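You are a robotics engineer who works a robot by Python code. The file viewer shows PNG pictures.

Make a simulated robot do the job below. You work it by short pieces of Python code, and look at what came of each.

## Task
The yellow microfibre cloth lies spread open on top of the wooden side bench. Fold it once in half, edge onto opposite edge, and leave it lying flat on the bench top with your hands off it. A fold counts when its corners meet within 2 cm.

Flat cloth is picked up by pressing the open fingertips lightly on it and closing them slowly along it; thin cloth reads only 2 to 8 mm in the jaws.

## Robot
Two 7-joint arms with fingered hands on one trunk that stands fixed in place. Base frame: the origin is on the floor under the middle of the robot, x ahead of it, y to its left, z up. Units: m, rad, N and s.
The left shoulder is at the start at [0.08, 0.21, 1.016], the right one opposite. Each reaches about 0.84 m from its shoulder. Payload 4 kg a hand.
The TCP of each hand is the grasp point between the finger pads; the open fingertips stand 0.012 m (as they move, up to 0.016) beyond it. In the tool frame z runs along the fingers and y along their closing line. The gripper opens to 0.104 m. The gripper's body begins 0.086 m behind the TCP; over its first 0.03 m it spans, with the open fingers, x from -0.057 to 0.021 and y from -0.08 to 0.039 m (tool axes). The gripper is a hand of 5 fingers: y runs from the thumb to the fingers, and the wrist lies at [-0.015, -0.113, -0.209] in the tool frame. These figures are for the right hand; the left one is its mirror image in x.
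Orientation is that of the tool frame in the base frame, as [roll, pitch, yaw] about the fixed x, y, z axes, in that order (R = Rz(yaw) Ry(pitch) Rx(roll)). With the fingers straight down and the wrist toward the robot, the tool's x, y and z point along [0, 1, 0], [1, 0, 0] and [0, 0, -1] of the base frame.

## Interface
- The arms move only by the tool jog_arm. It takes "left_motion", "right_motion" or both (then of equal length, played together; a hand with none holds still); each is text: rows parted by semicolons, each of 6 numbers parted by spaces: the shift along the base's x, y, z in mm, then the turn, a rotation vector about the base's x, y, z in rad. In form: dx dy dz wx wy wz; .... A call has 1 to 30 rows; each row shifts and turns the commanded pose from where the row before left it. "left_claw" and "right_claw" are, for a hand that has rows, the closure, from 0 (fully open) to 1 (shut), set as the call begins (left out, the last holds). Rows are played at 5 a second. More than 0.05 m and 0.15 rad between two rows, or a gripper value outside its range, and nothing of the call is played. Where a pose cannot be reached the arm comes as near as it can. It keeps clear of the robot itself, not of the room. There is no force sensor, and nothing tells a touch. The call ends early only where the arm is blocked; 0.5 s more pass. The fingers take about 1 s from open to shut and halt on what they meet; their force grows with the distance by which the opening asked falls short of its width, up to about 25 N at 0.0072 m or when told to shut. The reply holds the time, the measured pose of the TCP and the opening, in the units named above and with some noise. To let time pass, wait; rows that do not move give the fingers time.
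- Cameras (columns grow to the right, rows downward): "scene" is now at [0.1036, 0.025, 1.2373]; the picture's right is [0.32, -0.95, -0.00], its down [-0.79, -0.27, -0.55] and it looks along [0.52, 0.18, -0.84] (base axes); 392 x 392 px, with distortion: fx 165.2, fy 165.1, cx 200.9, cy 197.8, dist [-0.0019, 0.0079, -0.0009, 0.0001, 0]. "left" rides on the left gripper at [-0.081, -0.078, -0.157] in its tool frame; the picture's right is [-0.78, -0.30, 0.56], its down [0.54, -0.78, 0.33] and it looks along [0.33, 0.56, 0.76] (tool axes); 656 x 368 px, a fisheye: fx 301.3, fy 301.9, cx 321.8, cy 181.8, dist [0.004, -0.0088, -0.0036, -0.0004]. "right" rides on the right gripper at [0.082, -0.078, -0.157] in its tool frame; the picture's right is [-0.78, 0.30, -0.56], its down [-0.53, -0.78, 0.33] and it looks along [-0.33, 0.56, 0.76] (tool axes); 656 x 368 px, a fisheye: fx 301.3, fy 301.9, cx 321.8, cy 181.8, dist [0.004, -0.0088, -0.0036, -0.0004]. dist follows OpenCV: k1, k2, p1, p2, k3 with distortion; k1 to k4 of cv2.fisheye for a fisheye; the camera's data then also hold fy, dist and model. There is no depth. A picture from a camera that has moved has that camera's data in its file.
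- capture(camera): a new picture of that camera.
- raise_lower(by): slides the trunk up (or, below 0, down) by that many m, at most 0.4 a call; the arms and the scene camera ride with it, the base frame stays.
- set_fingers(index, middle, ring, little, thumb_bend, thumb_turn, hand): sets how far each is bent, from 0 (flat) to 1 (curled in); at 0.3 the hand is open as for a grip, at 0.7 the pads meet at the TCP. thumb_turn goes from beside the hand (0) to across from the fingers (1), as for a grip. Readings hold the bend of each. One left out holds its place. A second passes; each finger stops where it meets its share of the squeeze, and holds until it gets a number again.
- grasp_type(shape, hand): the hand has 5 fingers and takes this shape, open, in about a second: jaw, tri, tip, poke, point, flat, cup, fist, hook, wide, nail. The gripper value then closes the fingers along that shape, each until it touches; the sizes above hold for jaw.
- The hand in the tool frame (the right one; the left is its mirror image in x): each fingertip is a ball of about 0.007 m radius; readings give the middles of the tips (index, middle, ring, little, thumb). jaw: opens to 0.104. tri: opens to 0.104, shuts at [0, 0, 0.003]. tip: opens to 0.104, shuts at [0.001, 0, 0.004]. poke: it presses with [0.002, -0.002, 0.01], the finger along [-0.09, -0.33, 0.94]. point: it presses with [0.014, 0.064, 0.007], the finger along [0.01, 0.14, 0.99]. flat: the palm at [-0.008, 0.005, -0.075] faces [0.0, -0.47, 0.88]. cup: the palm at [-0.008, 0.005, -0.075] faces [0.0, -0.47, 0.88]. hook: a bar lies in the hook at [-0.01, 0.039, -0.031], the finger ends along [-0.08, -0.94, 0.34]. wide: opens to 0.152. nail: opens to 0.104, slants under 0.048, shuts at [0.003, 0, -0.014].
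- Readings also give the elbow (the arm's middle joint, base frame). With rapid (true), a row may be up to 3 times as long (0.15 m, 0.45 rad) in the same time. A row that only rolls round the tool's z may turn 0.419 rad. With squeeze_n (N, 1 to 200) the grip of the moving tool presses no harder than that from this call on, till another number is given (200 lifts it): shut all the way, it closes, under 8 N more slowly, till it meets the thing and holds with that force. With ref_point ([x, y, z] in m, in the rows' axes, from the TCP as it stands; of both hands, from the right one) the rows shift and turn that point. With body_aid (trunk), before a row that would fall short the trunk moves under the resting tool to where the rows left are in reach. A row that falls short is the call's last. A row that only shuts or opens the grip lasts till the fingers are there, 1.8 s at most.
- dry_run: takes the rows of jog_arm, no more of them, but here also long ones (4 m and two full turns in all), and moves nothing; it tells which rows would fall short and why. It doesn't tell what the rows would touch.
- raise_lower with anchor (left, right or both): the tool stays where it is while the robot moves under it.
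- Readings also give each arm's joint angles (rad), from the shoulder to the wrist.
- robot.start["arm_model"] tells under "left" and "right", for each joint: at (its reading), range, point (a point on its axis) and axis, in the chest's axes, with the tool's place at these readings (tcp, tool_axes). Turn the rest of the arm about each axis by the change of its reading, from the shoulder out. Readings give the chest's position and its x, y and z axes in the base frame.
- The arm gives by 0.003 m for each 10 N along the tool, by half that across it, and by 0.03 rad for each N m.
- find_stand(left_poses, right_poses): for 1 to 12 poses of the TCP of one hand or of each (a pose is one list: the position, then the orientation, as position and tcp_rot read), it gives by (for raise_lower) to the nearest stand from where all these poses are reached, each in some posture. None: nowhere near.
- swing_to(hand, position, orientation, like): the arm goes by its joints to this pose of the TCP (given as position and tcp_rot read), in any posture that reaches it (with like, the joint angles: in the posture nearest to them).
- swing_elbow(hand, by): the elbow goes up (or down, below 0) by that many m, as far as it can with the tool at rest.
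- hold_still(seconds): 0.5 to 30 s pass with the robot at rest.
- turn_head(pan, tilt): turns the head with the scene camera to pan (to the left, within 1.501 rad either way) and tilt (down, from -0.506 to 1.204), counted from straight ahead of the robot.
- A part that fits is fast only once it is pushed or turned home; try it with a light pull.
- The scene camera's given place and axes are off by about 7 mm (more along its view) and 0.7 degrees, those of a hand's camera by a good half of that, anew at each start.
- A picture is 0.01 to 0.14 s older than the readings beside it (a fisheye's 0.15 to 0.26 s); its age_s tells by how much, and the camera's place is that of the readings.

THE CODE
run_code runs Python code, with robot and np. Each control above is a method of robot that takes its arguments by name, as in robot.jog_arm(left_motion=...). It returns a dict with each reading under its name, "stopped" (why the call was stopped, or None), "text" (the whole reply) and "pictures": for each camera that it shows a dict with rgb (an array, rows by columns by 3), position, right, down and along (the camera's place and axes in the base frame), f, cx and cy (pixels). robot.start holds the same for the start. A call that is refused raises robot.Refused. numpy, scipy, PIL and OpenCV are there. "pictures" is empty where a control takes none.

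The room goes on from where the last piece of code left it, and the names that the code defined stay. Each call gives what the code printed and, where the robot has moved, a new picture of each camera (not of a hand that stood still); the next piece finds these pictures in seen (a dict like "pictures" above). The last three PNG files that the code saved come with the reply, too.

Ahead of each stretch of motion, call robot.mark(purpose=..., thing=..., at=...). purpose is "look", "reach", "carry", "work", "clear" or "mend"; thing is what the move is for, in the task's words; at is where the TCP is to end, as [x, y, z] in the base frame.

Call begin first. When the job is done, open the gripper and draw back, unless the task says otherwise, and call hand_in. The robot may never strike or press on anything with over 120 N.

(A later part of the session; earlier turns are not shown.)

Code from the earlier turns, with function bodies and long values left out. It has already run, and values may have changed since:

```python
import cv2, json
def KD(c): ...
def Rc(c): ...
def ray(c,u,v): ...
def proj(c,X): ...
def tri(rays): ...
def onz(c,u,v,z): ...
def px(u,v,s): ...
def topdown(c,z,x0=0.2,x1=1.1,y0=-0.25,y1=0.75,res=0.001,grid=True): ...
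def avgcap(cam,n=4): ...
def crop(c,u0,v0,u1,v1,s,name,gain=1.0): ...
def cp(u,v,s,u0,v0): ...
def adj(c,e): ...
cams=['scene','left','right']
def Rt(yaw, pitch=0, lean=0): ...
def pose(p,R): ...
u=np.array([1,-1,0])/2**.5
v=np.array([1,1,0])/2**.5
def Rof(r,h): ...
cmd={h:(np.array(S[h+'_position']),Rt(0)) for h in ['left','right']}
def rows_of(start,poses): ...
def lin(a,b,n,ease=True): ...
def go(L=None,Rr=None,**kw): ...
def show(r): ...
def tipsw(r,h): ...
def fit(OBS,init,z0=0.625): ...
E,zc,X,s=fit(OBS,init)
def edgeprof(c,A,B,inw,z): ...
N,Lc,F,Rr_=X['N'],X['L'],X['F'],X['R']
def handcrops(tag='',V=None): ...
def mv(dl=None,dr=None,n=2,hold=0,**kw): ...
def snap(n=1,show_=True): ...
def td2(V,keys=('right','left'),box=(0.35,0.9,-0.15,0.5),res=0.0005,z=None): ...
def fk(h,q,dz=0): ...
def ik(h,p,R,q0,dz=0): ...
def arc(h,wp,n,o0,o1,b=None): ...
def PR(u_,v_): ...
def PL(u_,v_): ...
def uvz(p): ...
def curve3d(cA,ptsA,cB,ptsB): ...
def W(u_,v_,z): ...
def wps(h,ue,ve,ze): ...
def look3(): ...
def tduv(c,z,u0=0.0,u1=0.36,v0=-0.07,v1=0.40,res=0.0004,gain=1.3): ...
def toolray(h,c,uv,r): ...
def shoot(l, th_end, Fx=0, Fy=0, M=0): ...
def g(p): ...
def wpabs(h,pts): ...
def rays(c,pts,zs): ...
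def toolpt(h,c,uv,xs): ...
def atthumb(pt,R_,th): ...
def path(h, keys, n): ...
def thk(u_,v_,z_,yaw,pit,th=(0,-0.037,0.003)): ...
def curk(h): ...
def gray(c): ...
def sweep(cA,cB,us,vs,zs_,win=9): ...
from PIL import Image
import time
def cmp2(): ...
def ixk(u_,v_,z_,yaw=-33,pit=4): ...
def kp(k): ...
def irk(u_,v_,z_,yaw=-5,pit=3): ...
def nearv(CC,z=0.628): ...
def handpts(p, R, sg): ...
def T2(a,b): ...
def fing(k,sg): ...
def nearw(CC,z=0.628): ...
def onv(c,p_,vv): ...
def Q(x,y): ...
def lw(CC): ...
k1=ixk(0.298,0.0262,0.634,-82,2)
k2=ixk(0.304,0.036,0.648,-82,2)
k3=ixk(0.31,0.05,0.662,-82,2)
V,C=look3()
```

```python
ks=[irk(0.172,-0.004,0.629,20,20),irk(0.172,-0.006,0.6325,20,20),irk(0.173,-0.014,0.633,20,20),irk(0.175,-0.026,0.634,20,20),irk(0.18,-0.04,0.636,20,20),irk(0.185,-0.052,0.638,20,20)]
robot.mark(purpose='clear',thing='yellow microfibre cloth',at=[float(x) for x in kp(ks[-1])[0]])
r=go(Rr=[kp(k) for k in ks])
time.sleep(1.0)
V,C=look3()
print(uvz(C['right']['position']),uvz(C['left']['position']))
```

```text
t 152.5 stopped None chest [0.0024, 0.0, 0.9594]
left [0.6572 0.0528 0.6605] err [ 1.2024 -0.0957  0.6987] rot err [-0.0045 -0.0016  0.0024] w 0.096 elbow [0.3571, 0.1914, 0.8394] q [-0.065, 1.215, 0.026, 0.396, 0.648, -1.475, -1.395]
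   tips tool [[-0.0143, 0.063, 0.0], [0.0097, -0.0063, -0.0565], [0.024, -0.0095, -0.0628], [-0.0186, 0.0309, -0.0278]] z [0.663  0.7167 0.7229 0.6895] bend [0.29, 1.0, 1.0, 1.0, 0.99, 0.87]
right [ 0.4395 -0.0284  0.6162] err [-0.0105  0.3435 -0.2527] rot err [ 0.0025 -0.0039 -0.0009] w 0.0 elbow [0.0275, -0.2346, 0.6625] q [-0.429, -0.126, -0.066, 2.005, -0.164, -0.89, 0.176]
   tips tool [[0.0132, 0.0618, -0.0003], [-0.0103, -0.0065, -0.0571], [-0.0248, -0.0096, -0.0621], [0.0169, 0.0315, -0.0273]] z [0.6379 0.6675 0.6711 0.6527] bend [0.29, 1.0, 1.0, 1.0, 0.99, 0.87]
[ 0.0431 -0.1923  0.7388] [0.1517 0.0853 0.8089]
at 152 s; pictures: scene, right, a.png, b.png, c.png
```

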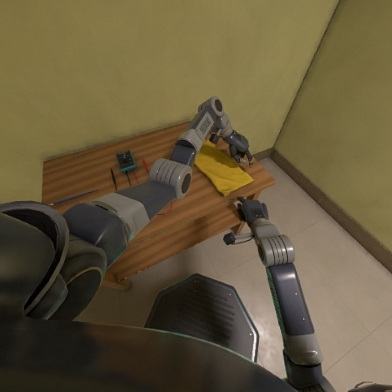

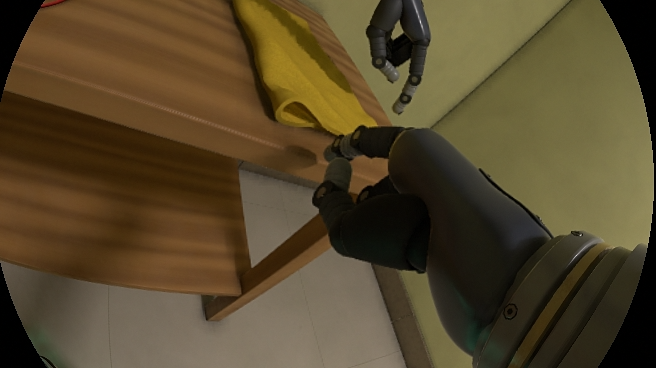

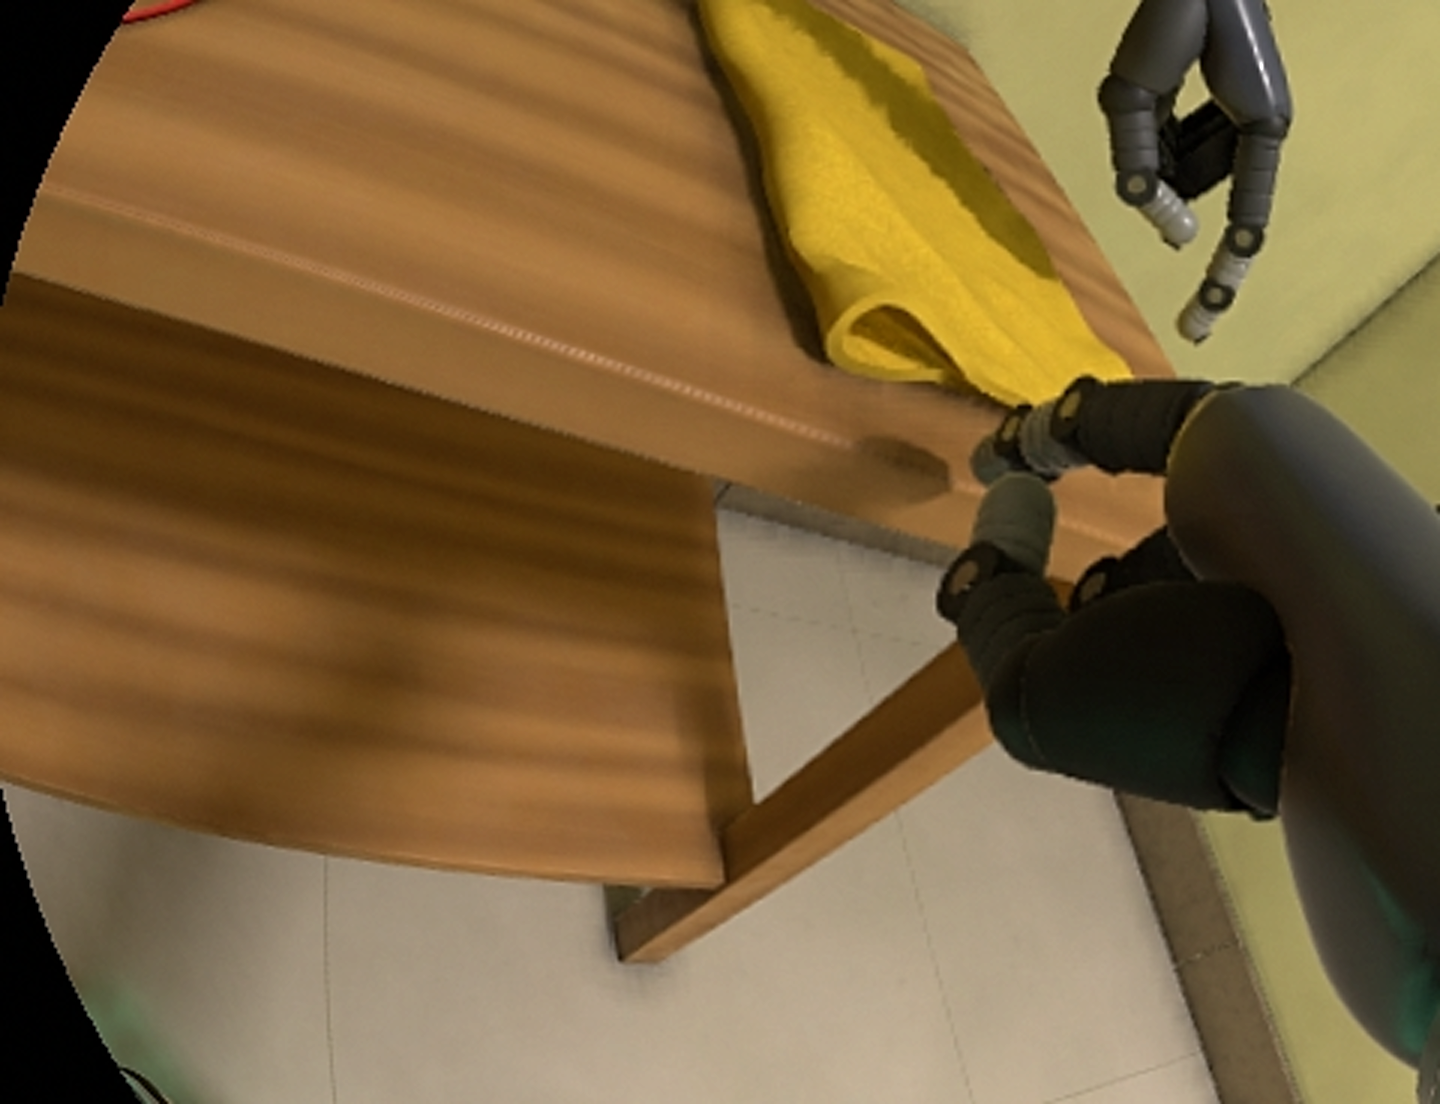

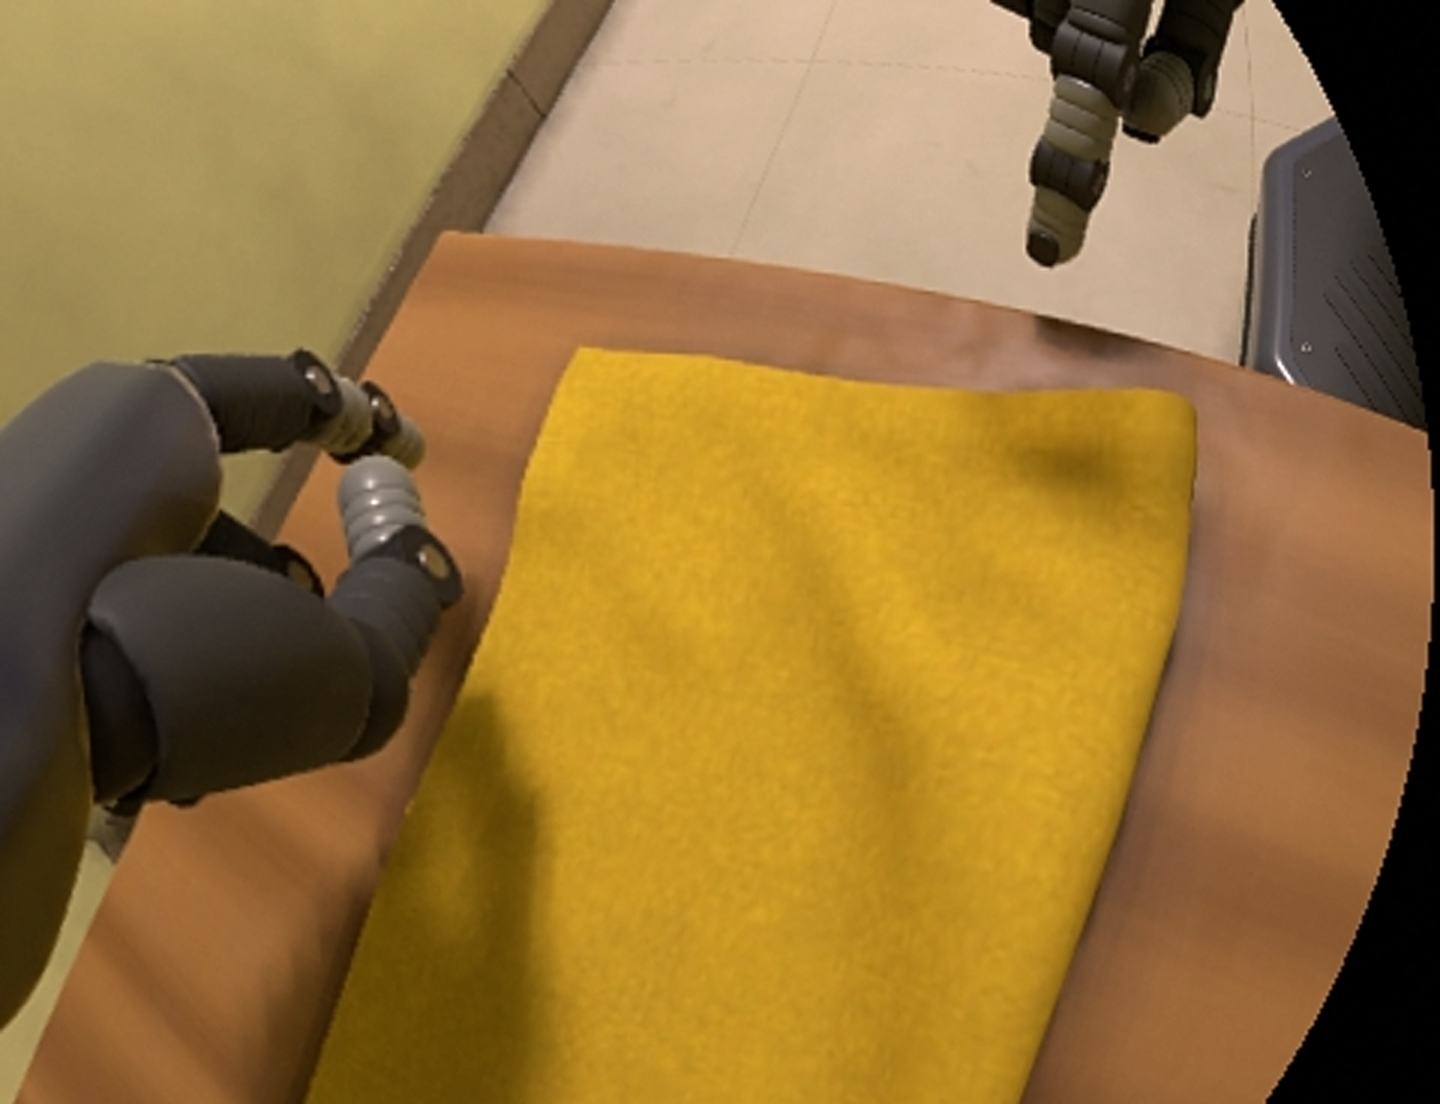

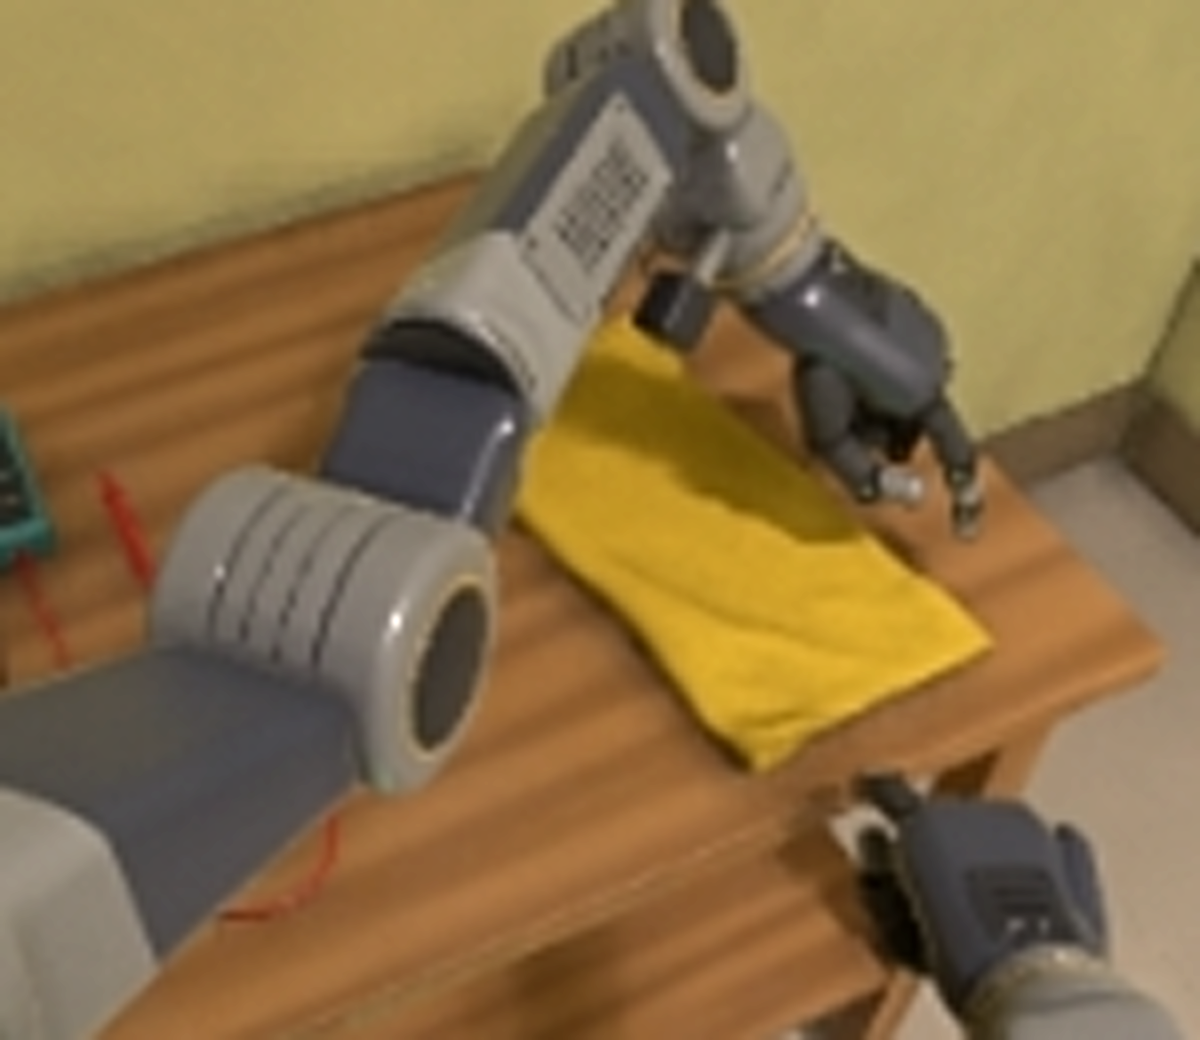

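```python
Vl=avgcap('left',6); Cl=adj(Vl,E['left'])
im=tduv(Cl,0.628,u0=0.12,u1=0.32,v0=-0.04,v1=0.17,res=0.0002,gain=1.0).astype(np.float32)
g=cv2.GaussianBlur(im[...,0]*0.5+im[...,1]*0.5,(0,0),7)
m=np.median(g[200:700,400:800]); print(m)
Image.fromarray(np.clip((g-m)*9+140,0,255).astype(np.uint8)).save('a.png')
Vs=avgcap('scene',8); crop(Vs,205,155,260,200,20,'b.png',1.3)
Vr=avgcap('right',6); crop(Vr,250,60,390,150,9,'c.png',1.6)
```

```text
135.67186
at 152 s; pictures: a.png, b.png, c.png
```

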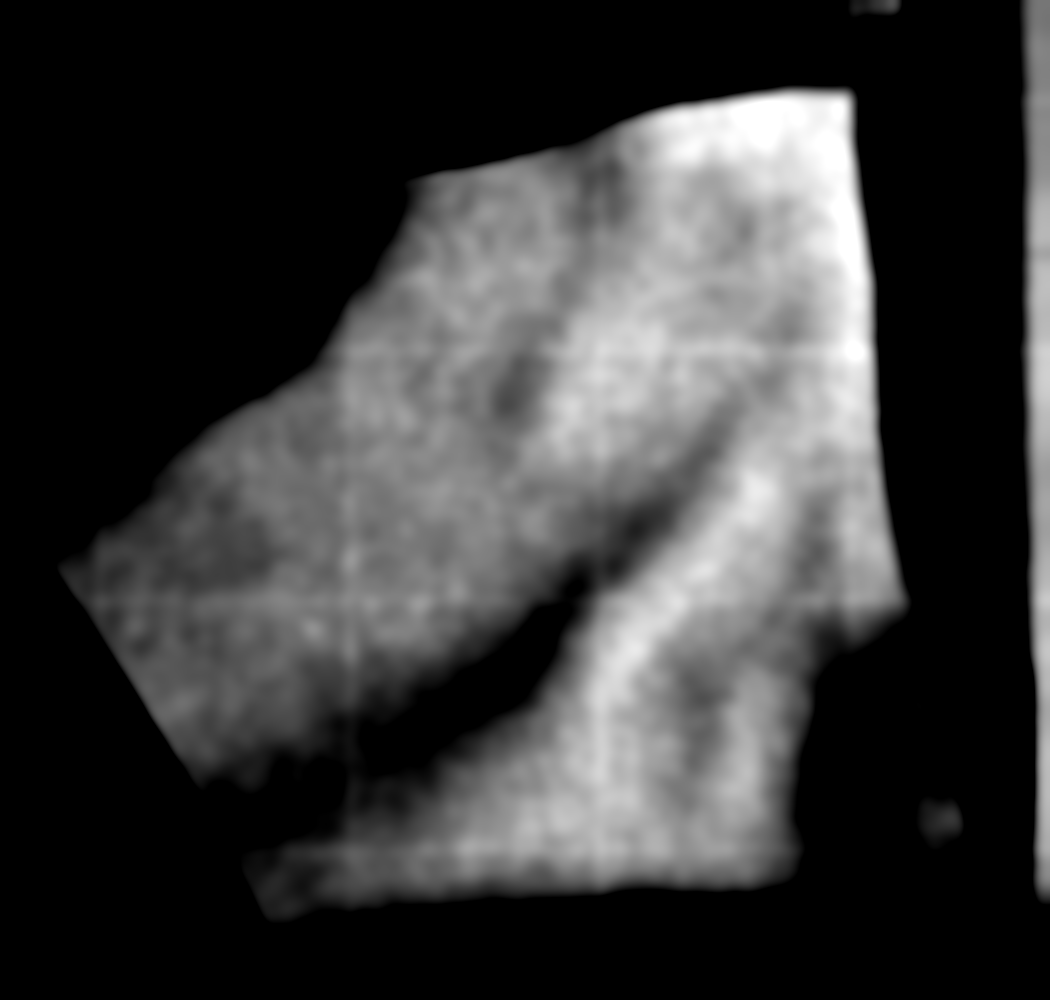

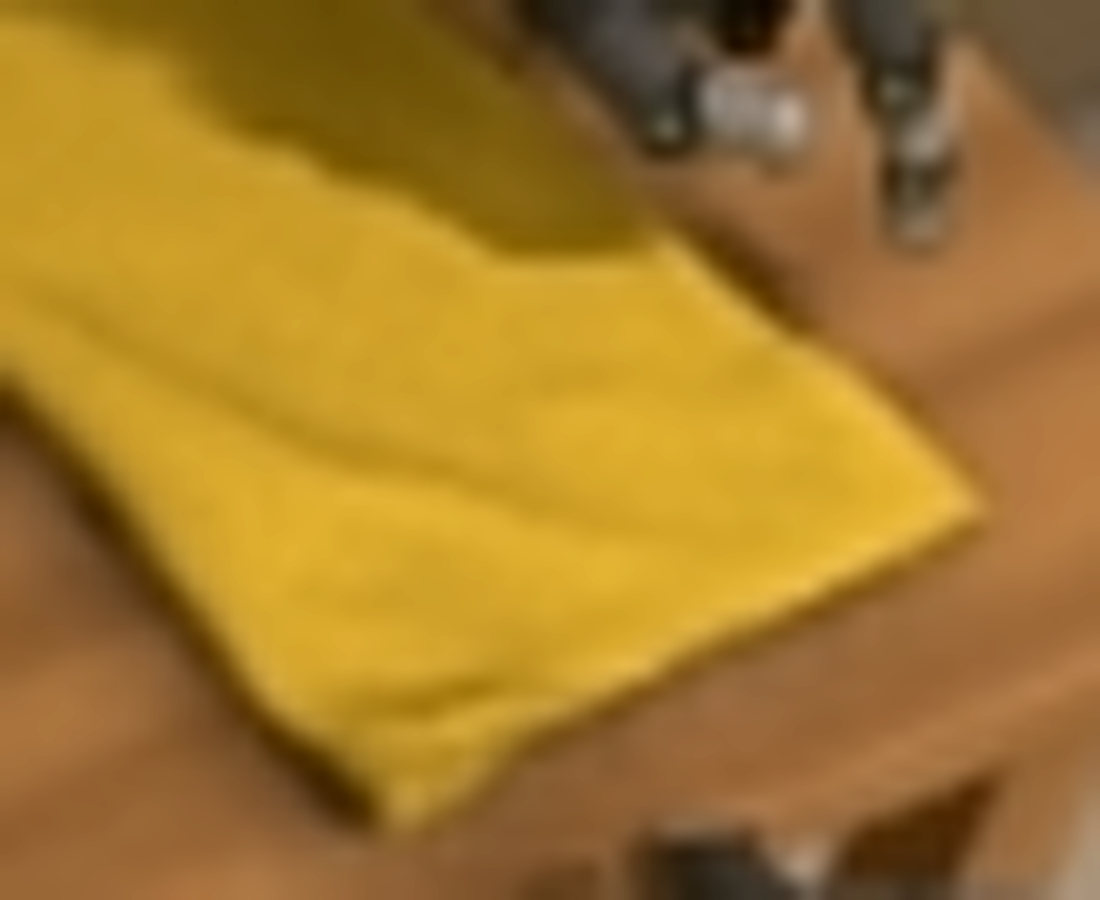

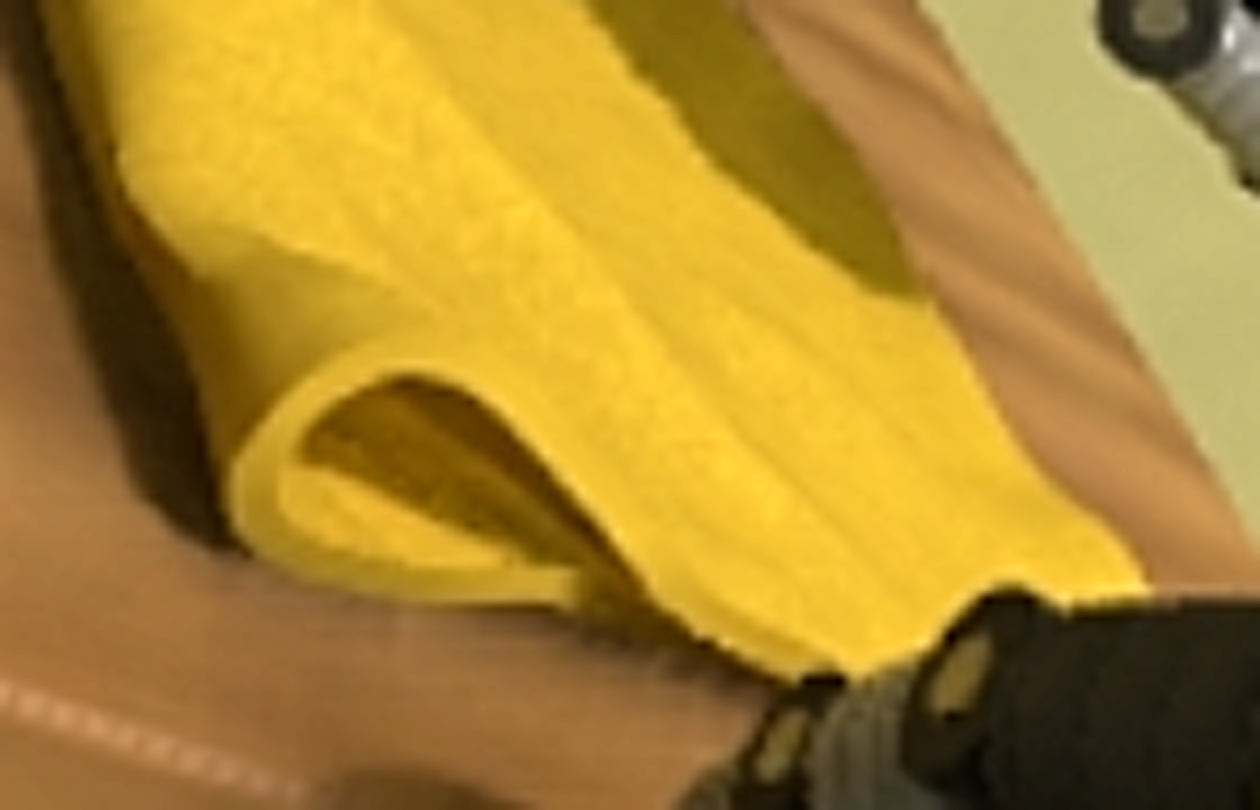

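```python
from scipy.spatial.transform import Rotation as Ro, Slerp
camT=np.array([0.082,-0.078,-0.157]); cr=np.array([-0.78,0.30,-0.56]); cd=np.array([-0.53,-0.78,0.33]); ca=np.array([-0.33,0.56,0.76])
def pix(p,R,X):
    d=R.T@(X-p)-camT; x,y,z=d@cr,d@cd,d@ca; th=np.arctan2(np.hypot(x,y),z); r_=301*th; h=np.hypot(x,y)
    return np.array([321.8+r_*x/h,181.8+r_*y/h])
def benchclear(P):
    q=np.array([uvz(x) for x in P]); du=np.maximum(q[:,0]-0.39,0); dv=np.maximum(-0.038-q[:,1],0); dz=np.maximum(q[:,2]-0.632,0)
    return np.sqrt(du**2+dv**2+dz**2).min()
R0=cmd['right'][1]; res=[]
for yaw in range(0,80,10):
  for pit in range(40,95,5):
    for rol in range(-60,61,15):
        R=Rt(yaw,pit)@Ro.from_euler('z',rol,degrees=True).as_matrix()
        cam=W(0.30,-0.085,0.634); p=cam-R@camT
        pp=[pix(p,R,W(*x)) for x in [(0.30,0.0,0.625),(0.24,0.0,0.625),(0.32,0.02,0.625)]]
        ok=all(30<a[0]<300 and 15<a[1]<350 or (30<a[0]<600 and 15<a[1]<105) for a in pp)
        if not ok: continue
        c=benchclear(handpts(p,R,1))
        if c>0.022: res.append((np.degrees(Ro.from_matrix(R@R0.T).magnitude()),yaw,pit,rol,c,uvz(p).round(3),np.round(pp[0])))
res.sort(key=lambda x:x[0])
for x in res[:20]: print(x)
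```

```text
(np.float64(70.06363835521596), 30, 80, -30, np.float64(0.02404014821403777), array([0.376, 0.074, 0.714]), array([115., 206.]))
(np.float64(74.15487576377572), 30, 85, -30, np.float64(0.03686202678760042), array([0.374, 0.067, 0.728]), array([ 93., 218.]))
(np.float64(74.70485570713993), 40, 80, -30, np.float64(0.02404014821403777), array([0.347, 0.085, 0.714]), array([142., 255.]))
(np.float64(78.4049260123555), 40, 85, -30, np.float64(0.03686202678760042), array([0.346, 0.077, 0.728]), array([119., 268.]))
(np.float64(80.19418315210648), 50, 80, -30, np.float64(0.02404014821403777), array([0.317, 0.091, 0.714]), array([171., 302.]))
(np.float64(83.64175506869655), 40, 80, -45, np.float64(0.031658369516257334), array([0.318, 0.088, 0.718]), array([150., 258.]))
(np.float64(85.24859146093895), 30, 75, -60, np.float64(0.022364239303345745), array([0.321, 0.096, 0.7  ]), array([182., 208.]))
(np.float64(86.74558986108126), 40, 85, -45, np.float64(0.04456833458924769), array([0.317, 0.08 , 0.733]), array([125., 264.]))
(np.float64(88.03382710743107), 30, 80, -60, np.float64(0.03557501718832068), array([0.319, 0.09 , 0.715]), array([157., 207.]))
(np.float64(89.98734184260685), 40, 90, -45, np.float64(0.04704253394535635), array([0.317, 0.071, 0.747]), array([ 99., 271.]))
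(np.float64(91.49109487254604), 40, 75, -60, np.float64(0.022364239303345745), array([0.289, 0.097, 0.7  ]), array([185., 262.]))
(np.float64(93.87490135167566), 40, 80, -60, np.float64(0.03557501718832068), array([0.289, 0.09 , 0.715]), array([158., 262.]))
(np.float64(96.41315777793626), 40, 85, -60, np.float64(0.04704253394535635), array([0.288, 0.083, 0.73 ]), array([131., 262.]))
(np.float64(99.09329451379972), 40, 90, -60, np.float64(0.04704253394535635), array([0.287, 0.074, 0.744]), array([105., 261.]))
at 152 s; pictures: none, as the robot has not moved
```

```python
from scipy.spatial.distance import cdist
def rpose(cu,cv_,cz,yaw=30,pit=84,rol=-30):
    R=Rt(yaw,pit)@Ro.from_euler('z',rol,degrees=True).as_matrix(); return (W(cu,cv_,cz)-R@camT,R)
def rpath(p0,p1,n,bulge=np.zeros(3)):
    sl=Slerp([0,1],Ro.from_matrix([p0[1],p1[1]])); out=[]
    for i in range(1,n+1):
        t=i/n; t=0.6*t+0.4*t*t*(3-2*t)
        out.append((p0[0]*(1-t)+p1[0]*t+bulge*4*t*(1-t),sl(t).as_matrix()))
    return out
PA=rpose(0.265,-0.09,0.635)
n=16
RP=rpath(cmd['right'],PA,n,bulge=-0.03*v+np.array([0,0,0.03]))
LP=path('left',[curk('left'),(0.225,0.19,0.70,-62,5),(0.15,0.33,0.695,-33,8)],n)
for a,b in zip(RP,LP):
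    hp=handpts(*a,1); wl=hp[-6:]; 
    print(uvz(a[0]).round(3),'bench',round(benchclear(hp),3),'wristline',round(benchclear(wl),3),'cam',uvz(a[0]+a[1]@camT).round(3),'LR',round(cdist(hp,handpts(*b,-1)).min(),3))
d=robot.dry_run(left_motion=rows_of(cmd['left'],LP),right_motion=rows_of(cmd['right'],RP+[rpose(0.30,-0.09,0.635),rpose(0.34,-0.085,0.635)][:0])); print(d['text'])
d=robot.dry_run(right_motion=rows_of(cmd['right'],RP+[rpose(0.30,-0.09,0.635),rpose(0.34,-0.085,0.635,45)])); print(d['text'])
```

```text
[ 0.18  -0.109  0.626] bench 0.022 wristline 0.167 cam [ 0.05  -0.197  0.739] LR 0.149
[ 0.188 -0.106  0.637] bench 0.033 wristline 0.171 cam [ 0.056 -0.201  0.741] LR 0.15
[ 0.198 -0.101  0.648] bench 0.047 wristline 0.176 cam [ 0.064 -0.205  0.741] LR 0.152
[ 0.208 -0.095  0.66 ] bench 0.061 wristline 0.179 cam [ 0.074 -0.208  0.74 ] LR 0.156
[ 0.219 -0.087  0.672] bench 0.068 wristline 0.18 cam [ 0.085 -0.209  0.738] LR 0.162
[ 0.231 -0.077  0.683] bench 0.07 wristline 0.18 cam [ 0.098 -0.208  0.733] LR 0.169
[ 0.244 -0.067  0.693] bench 0.069 wristline 0.177 cam [ 0.113 -0.205  0.727] LR 0.177
[ 0.256 -0.054  0.701] bench 0.063 wristline 0.171 cam [ 0.129 -0.199  0.719] LR 0.187
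[ 0.269 -0.04   0.709] bench 0.053 wristline 0.163 cam [ 0.146 -0.19   0.71 ] LR 0.197
[ 0.281 -0.025  0.715] bench 0.043 wristline 0.153 cam [ 0.164 -0.179  0.699] LR 0.206
[ 0.293 -0.01   0.72 ] bench 0.038 wristline 0.141 cam [ 0.183 -0.166  0.687] LR 0.216
[0.304 0.006 0.723] bench 0.038 wristline 0.129 cam [ 0.202 -0.151  0.676] LR 0.225
[0.314 0.022 0.725] bench 0.038 wristline 0.116 cam [ 0.22  -0.135  0.664] LR 0.234
[0.324 0.037 0.726] bench 0.037 wristline 0.103 cam [ 0.237 -0.119  0.653] LR 0.242
[0.332 0.051 0.727] bench 0.036 wristline 0.092 cam [ 0.252 -0.104  0.643] LR 0.25
[0.339 0.063 0.727] bench 0.035 wristline 0.082 cam [ 0.265 -0.09   0.635] LR 0.256
every row is in reach
left fingertips at the last pose, as now bent (base frame): [[0.781, 0.254, 0.706], [0.729, 0.316, 0.753], [0.734, 0.329, 0.759], [0.741, 0.34, 0.762], [0.749, 0.27, 0.729]]
right fingertips at the last pose, as now bent (base frame): [[0.663, 0.017, 0.773], [0.637, -0.061, 0.731], [0.64, -0.076, 0.737], [0.642, -0.087, 0.743], [0.643, -0.009, 0.747]]
right hand would fall short: row 18 (row 18: joint 4 at its end (1 is at the shoulder); short by 0.004 m and 0.052 rad; the last pose is in reach with the trunk moved by -0.15 m; with body_aid the robot looks for a place from which the rows are in reach)
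right fingertips at the last pose, as now bent (base frame): [[0.69, 0.002, 0.773], [0.685, -0.081, 0.731], [0.692, -0.094, 0.737], [0.696, -0.105, 0.743], [0.678, -0.028, 0.747]]
at 152 s; pictures: scene
```

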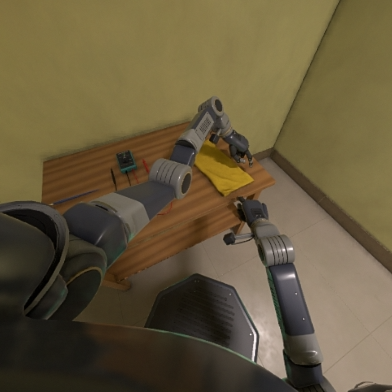

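```python
robot.mark(purpose='look',thing='yellow microfibre cloth',at=[float(x) for x in PA[0]])
r=go(L=LP,Rr=RP)
time.sleep(0.5)
VA={k:avgcap(k,4) for k in cams}; CA={k:adj(VA[k],E[k]) for k in cams}
print(uvz(CA['right']['position']))
crop(VA['right'],0,40,330,368,4,'a.png',1.5); crop(VA['left'],176,0,656,368,3,'b.png',1.3); crop(VA['scene'],130,100,280,230,8,'c.png',1.3)
```

```text
t 156.9 stopped None chest [0.0033, 0.0018, 0.9597]
left [0.7384 0.3015 0.6966] err [2.7498 1.7885 1.6   ] rot err [-0.      0.0036 -0.0028] w 0.096 elbow [0.3479, 0.289, 0.8452] q [0.293, 1.244, 0.126, 0.421, 0.531, -1.201, -1.018]
   tips tool [[-0.0143, 0.063, 0.0], [0.0097, -0.0063, -0.0565], [0.024, -0.0095, -0.0628], [-0.0186, 0.0309, -0.0278]] z [0.7052 0.7517 0.7575 0.7284] bend [0.29, 1.0, 1.0, 1.0, 0.99, 0.87]
right [ 0.681  -0.0228  0.7269] err [-0.0373 -0.2276  0.3556] rot err [ 0.001   0.0011 -0.0009] w 0.0 elbow [0.2276, -0.1668, 0.6978] q [-0.232, 0.599, 0.417, 0.81, 1.97, -1.119, -2.658]
   tips tool [[0.0132, 0.0618, -0.0003], [-0.0103, -0.0065, -0.0571], [-0.0248, -0.0096, -0.0621], [0.0169, 0.0315, -0.0273]] z [0.7737 0.7324 0.7374 0.7485] bend [0.29, 1.0, 1.0, 1.0, 0.99, 0.87]
[ 0.2652 -0.0921  0.6362]
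at 157 s; pictures: scene, right, left, a.png, b.png, c.png
```

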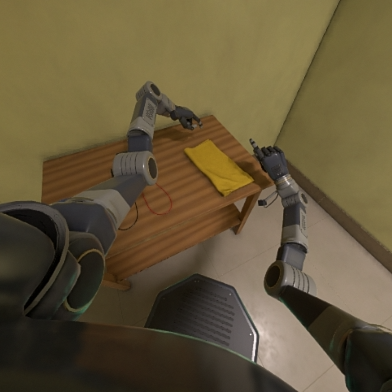

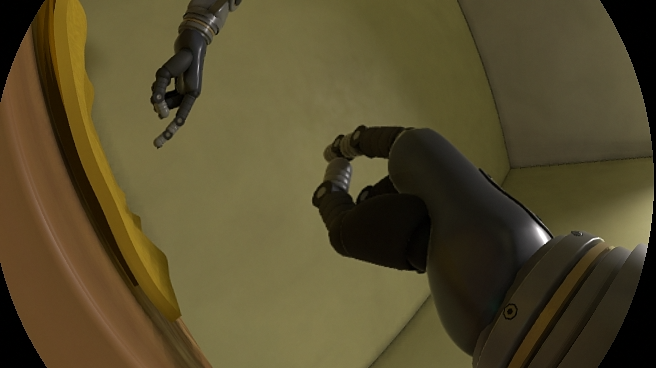

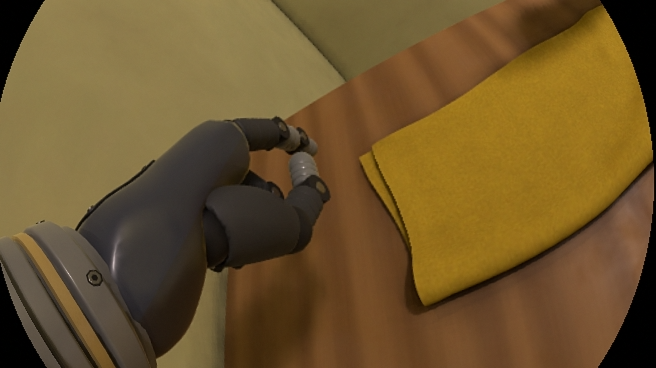

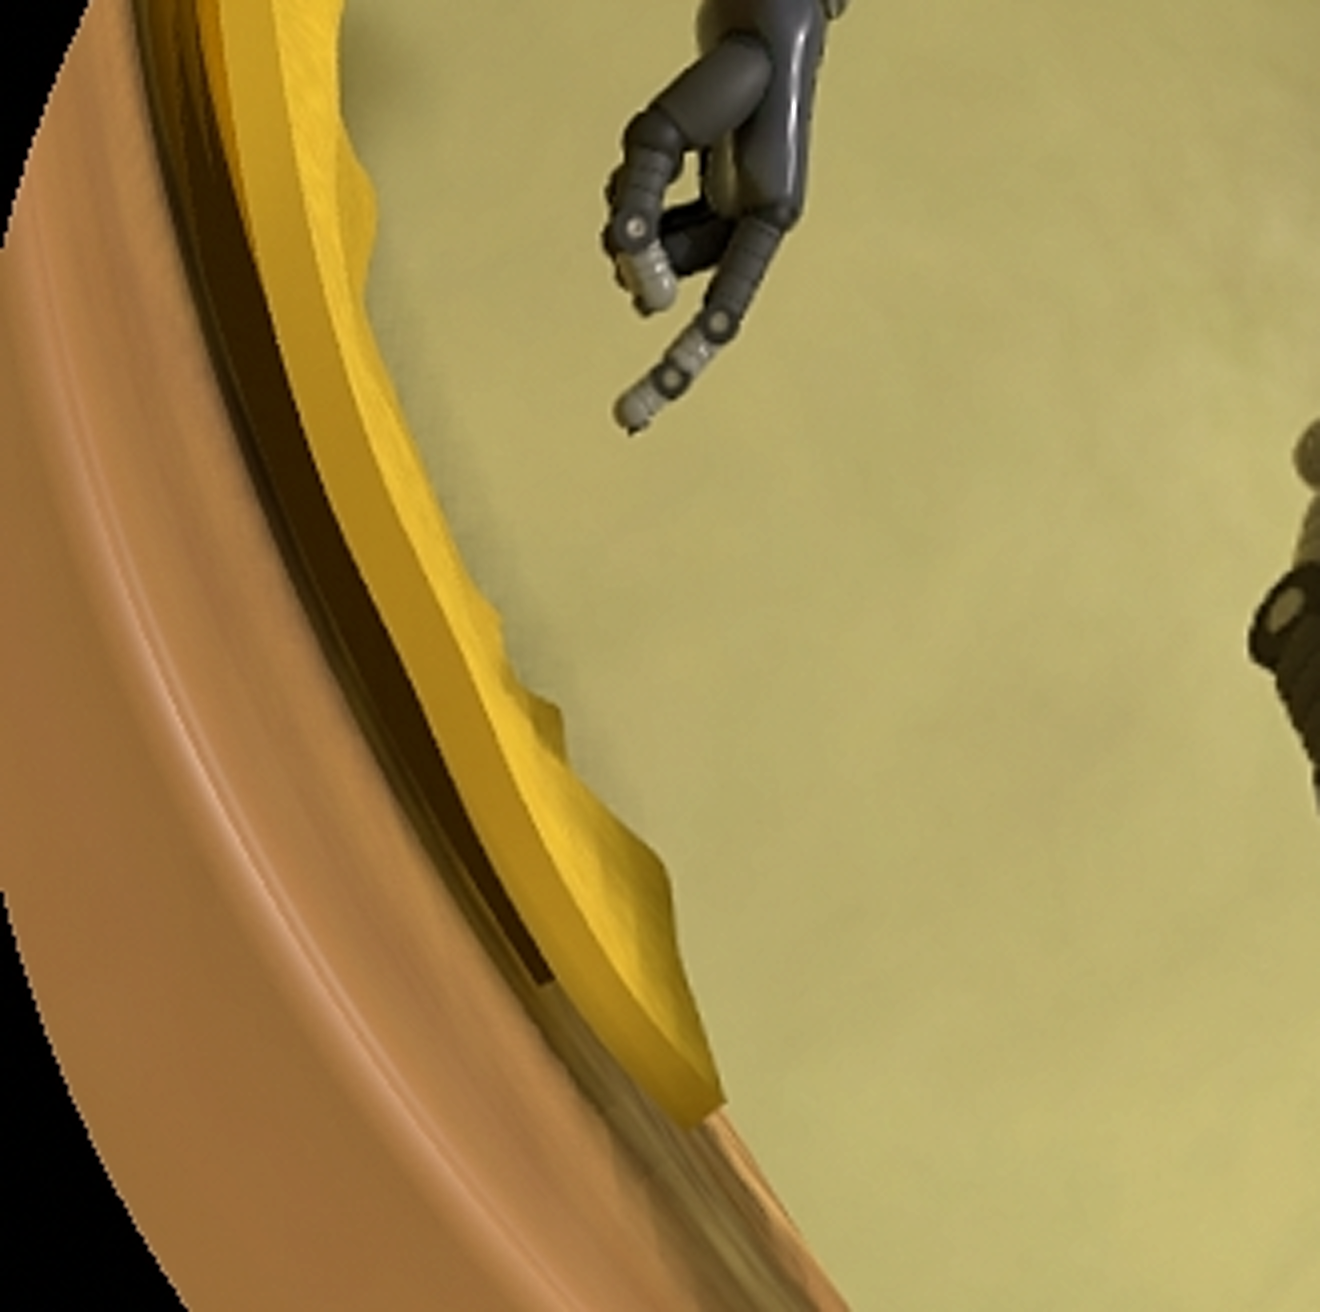

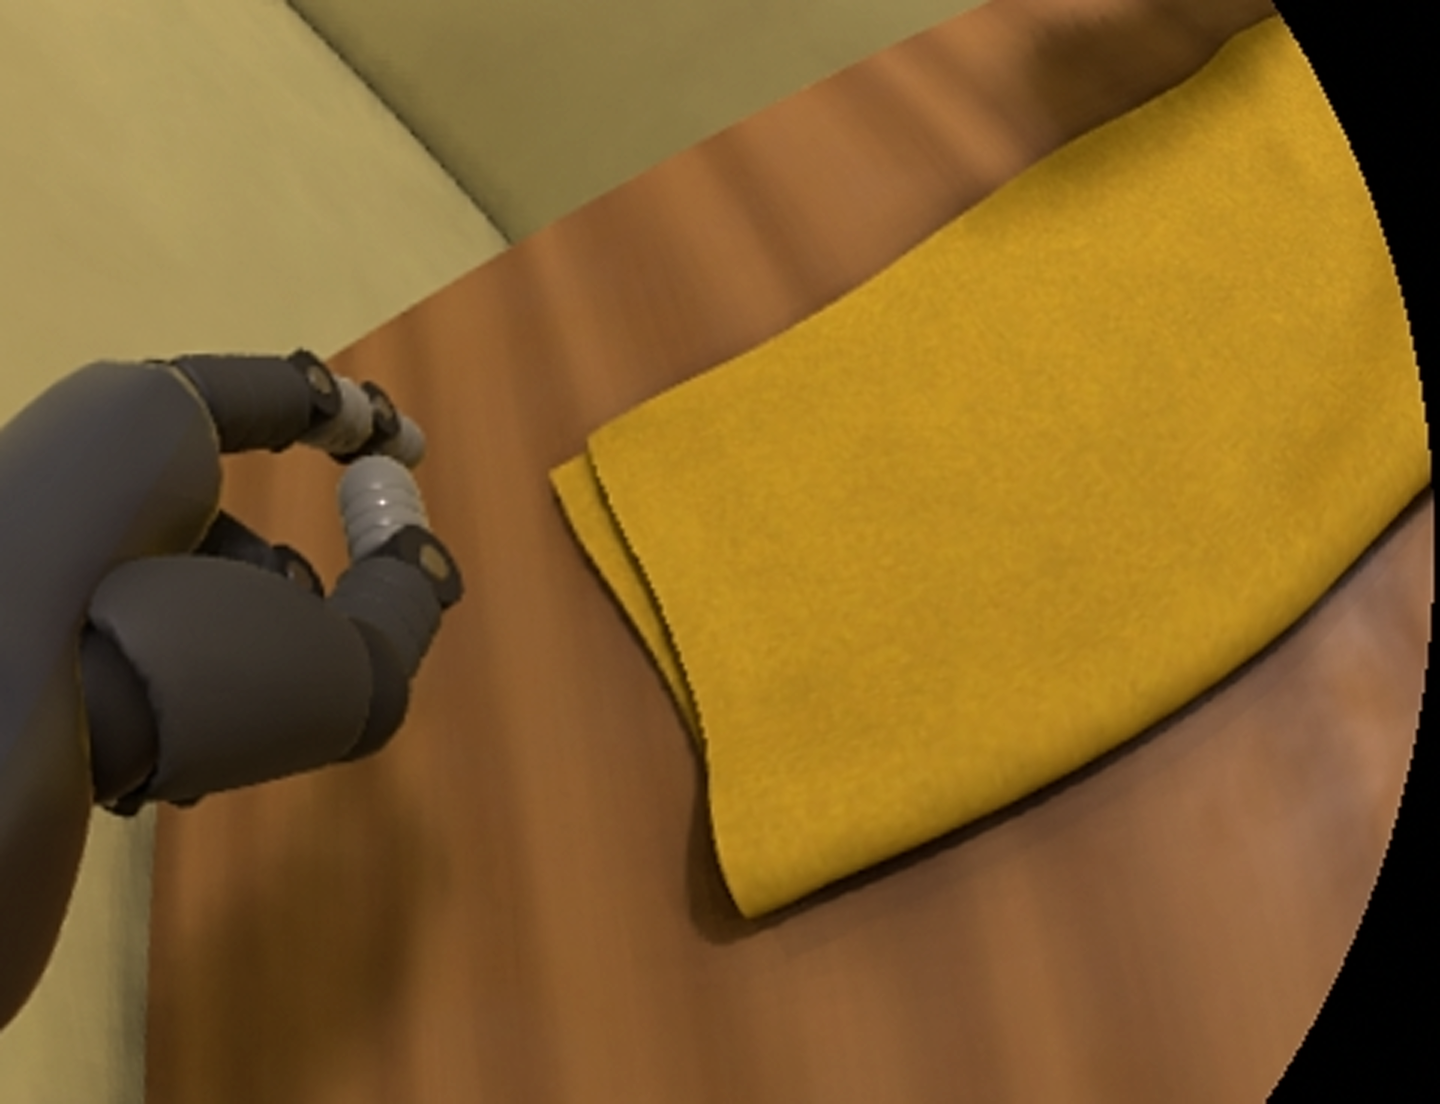

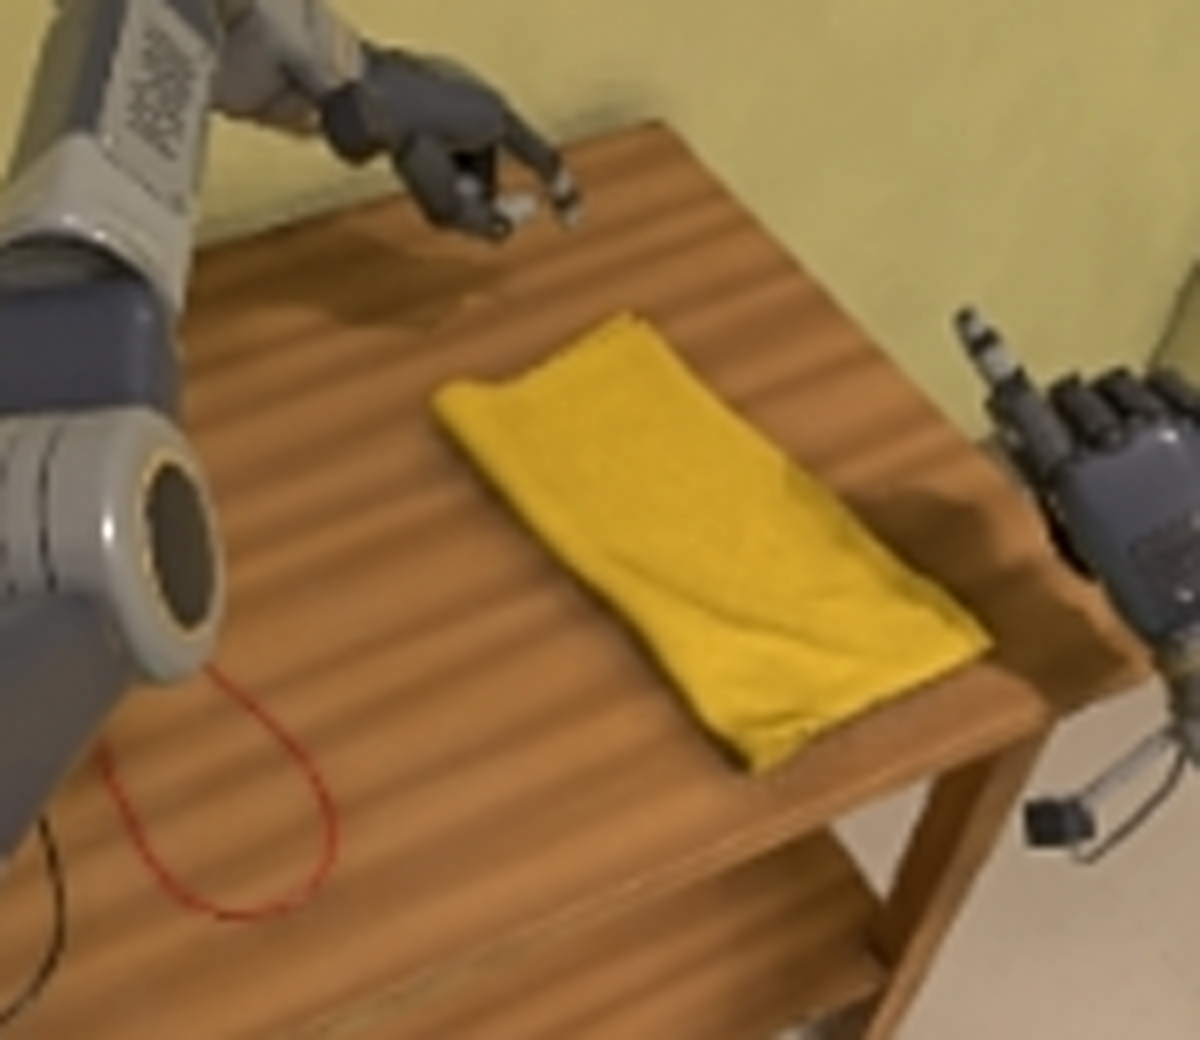

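```python
def front(c,vv,u0=0.19,u1=0.33,z0=0.612,z1=0.645,res=0.0001,gain=1.8,gam=0.7):
    us=np.arange(u0,u1,res); zs=np.arange(z1,z0,-res); Uu,Z=np.meshgrid(us,zs)
    pts=N+Uu[...,None]*u+vv*v; pts[...,2]=Z
    uv=proj(c,pts.reshape(-1,3)).reshape(Uu.shape+(2,)).astype(np.float32)
    im=cv2.remap(c['rgb'],uv[...,0],uv[...,1],cv2.INTER_CUBIC).astype(np.float32)
    im=(255*np.clip(im*gain/255,0,1)**gam).astype(np.uint8)
    for x in np.arange(np.ceil(u0/.01)*.01,u1,.01):
        k=int(round((x-u0)/res)); cv2.line(im,(k,0),(k,12),(255,255,255),1); cv2.putText(im,f'{x:.2f}',(k+2,24),0,0.45,(255,255,255))
    for z in np.arange(np.ceil(z0/.005)*.005,z1,.005):
        k=int(round((z1-z)/res)); cv2.line(im,(0,k),(12,k),(255,255,255),1); cv2.putText(im,f'{z:.3f}',(14,k+4),0,0.4,(255,255,255))
    return im
Image.fromarray(front(CA['right'],0.0)).save('a.png')
P4=lambda x,y:(x/4-0.375,40+y/4-0.375)
for nm,p_ in (('bot lo',(541,987)),('bot hi',(555,979)),('top hi',(726,1102)),('top lo',(693,1130))):
    o,d_=ray(CA['right'],*P4(*p_))[:2]
    print(nm,[uvz(o+d_*((vv-uvz(o)[1])/(d_@v))).round(4).tolist() for vv in (0,0.01,0.02,0.03)])
rays(CA['left'],[PL(549,471),PL(587,438)],[0.6245,0.627,0.629,0.631])
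crop(VA['left'],345,130,400,185,18,'b.png',1.4)
Image.fromarray(tduv(CA['left'],0.627,u0=0.06,u1=0.33,v0=0.02,v1=0.38,res=0.0003,gain=1.4)).save('c.png')
```

```text
bot lo [[0.2883, -0.0, 0.6255], [0.2908, 0.01, 0.6243], [0.2933, 0.02, 0.6232], [0.2959, 0.03, 0.622]]
bot hi [[0.2884, 0.0, 0.6268], [0.2909, 0.01, 0.6258], [0.2934, 0.02, 0.6247], [0.2959, 0.03, 0.6237]]
top hi [[0.3039, 0.0, 0.6327], [0.3081, 0.01, 0.6323], [0.3122, 0.02, 0.6319], [0.3164, 0.03, 0.6316]]
top lo [[0.3043, -0.0, 0.6291], [0.3085, 0.01, 0.6283], [0.3128, 0.02, 0.6275], [0.317, 0.03, 0.6268]]
   [[0.258, 0.329, 0.624], [0.255, 0.328, 0.627], [0.254, 0.327, 0.629], [0.252, 0.326, 0.631]]
   [[0.263, 0.314, 0.624], [0.261, 0.313, 0.627], [0.259, 0.312, 0.629], [0.257, 0.311, 0.631]]
at 157 s; pictures: a.png, b.png, c.png
```

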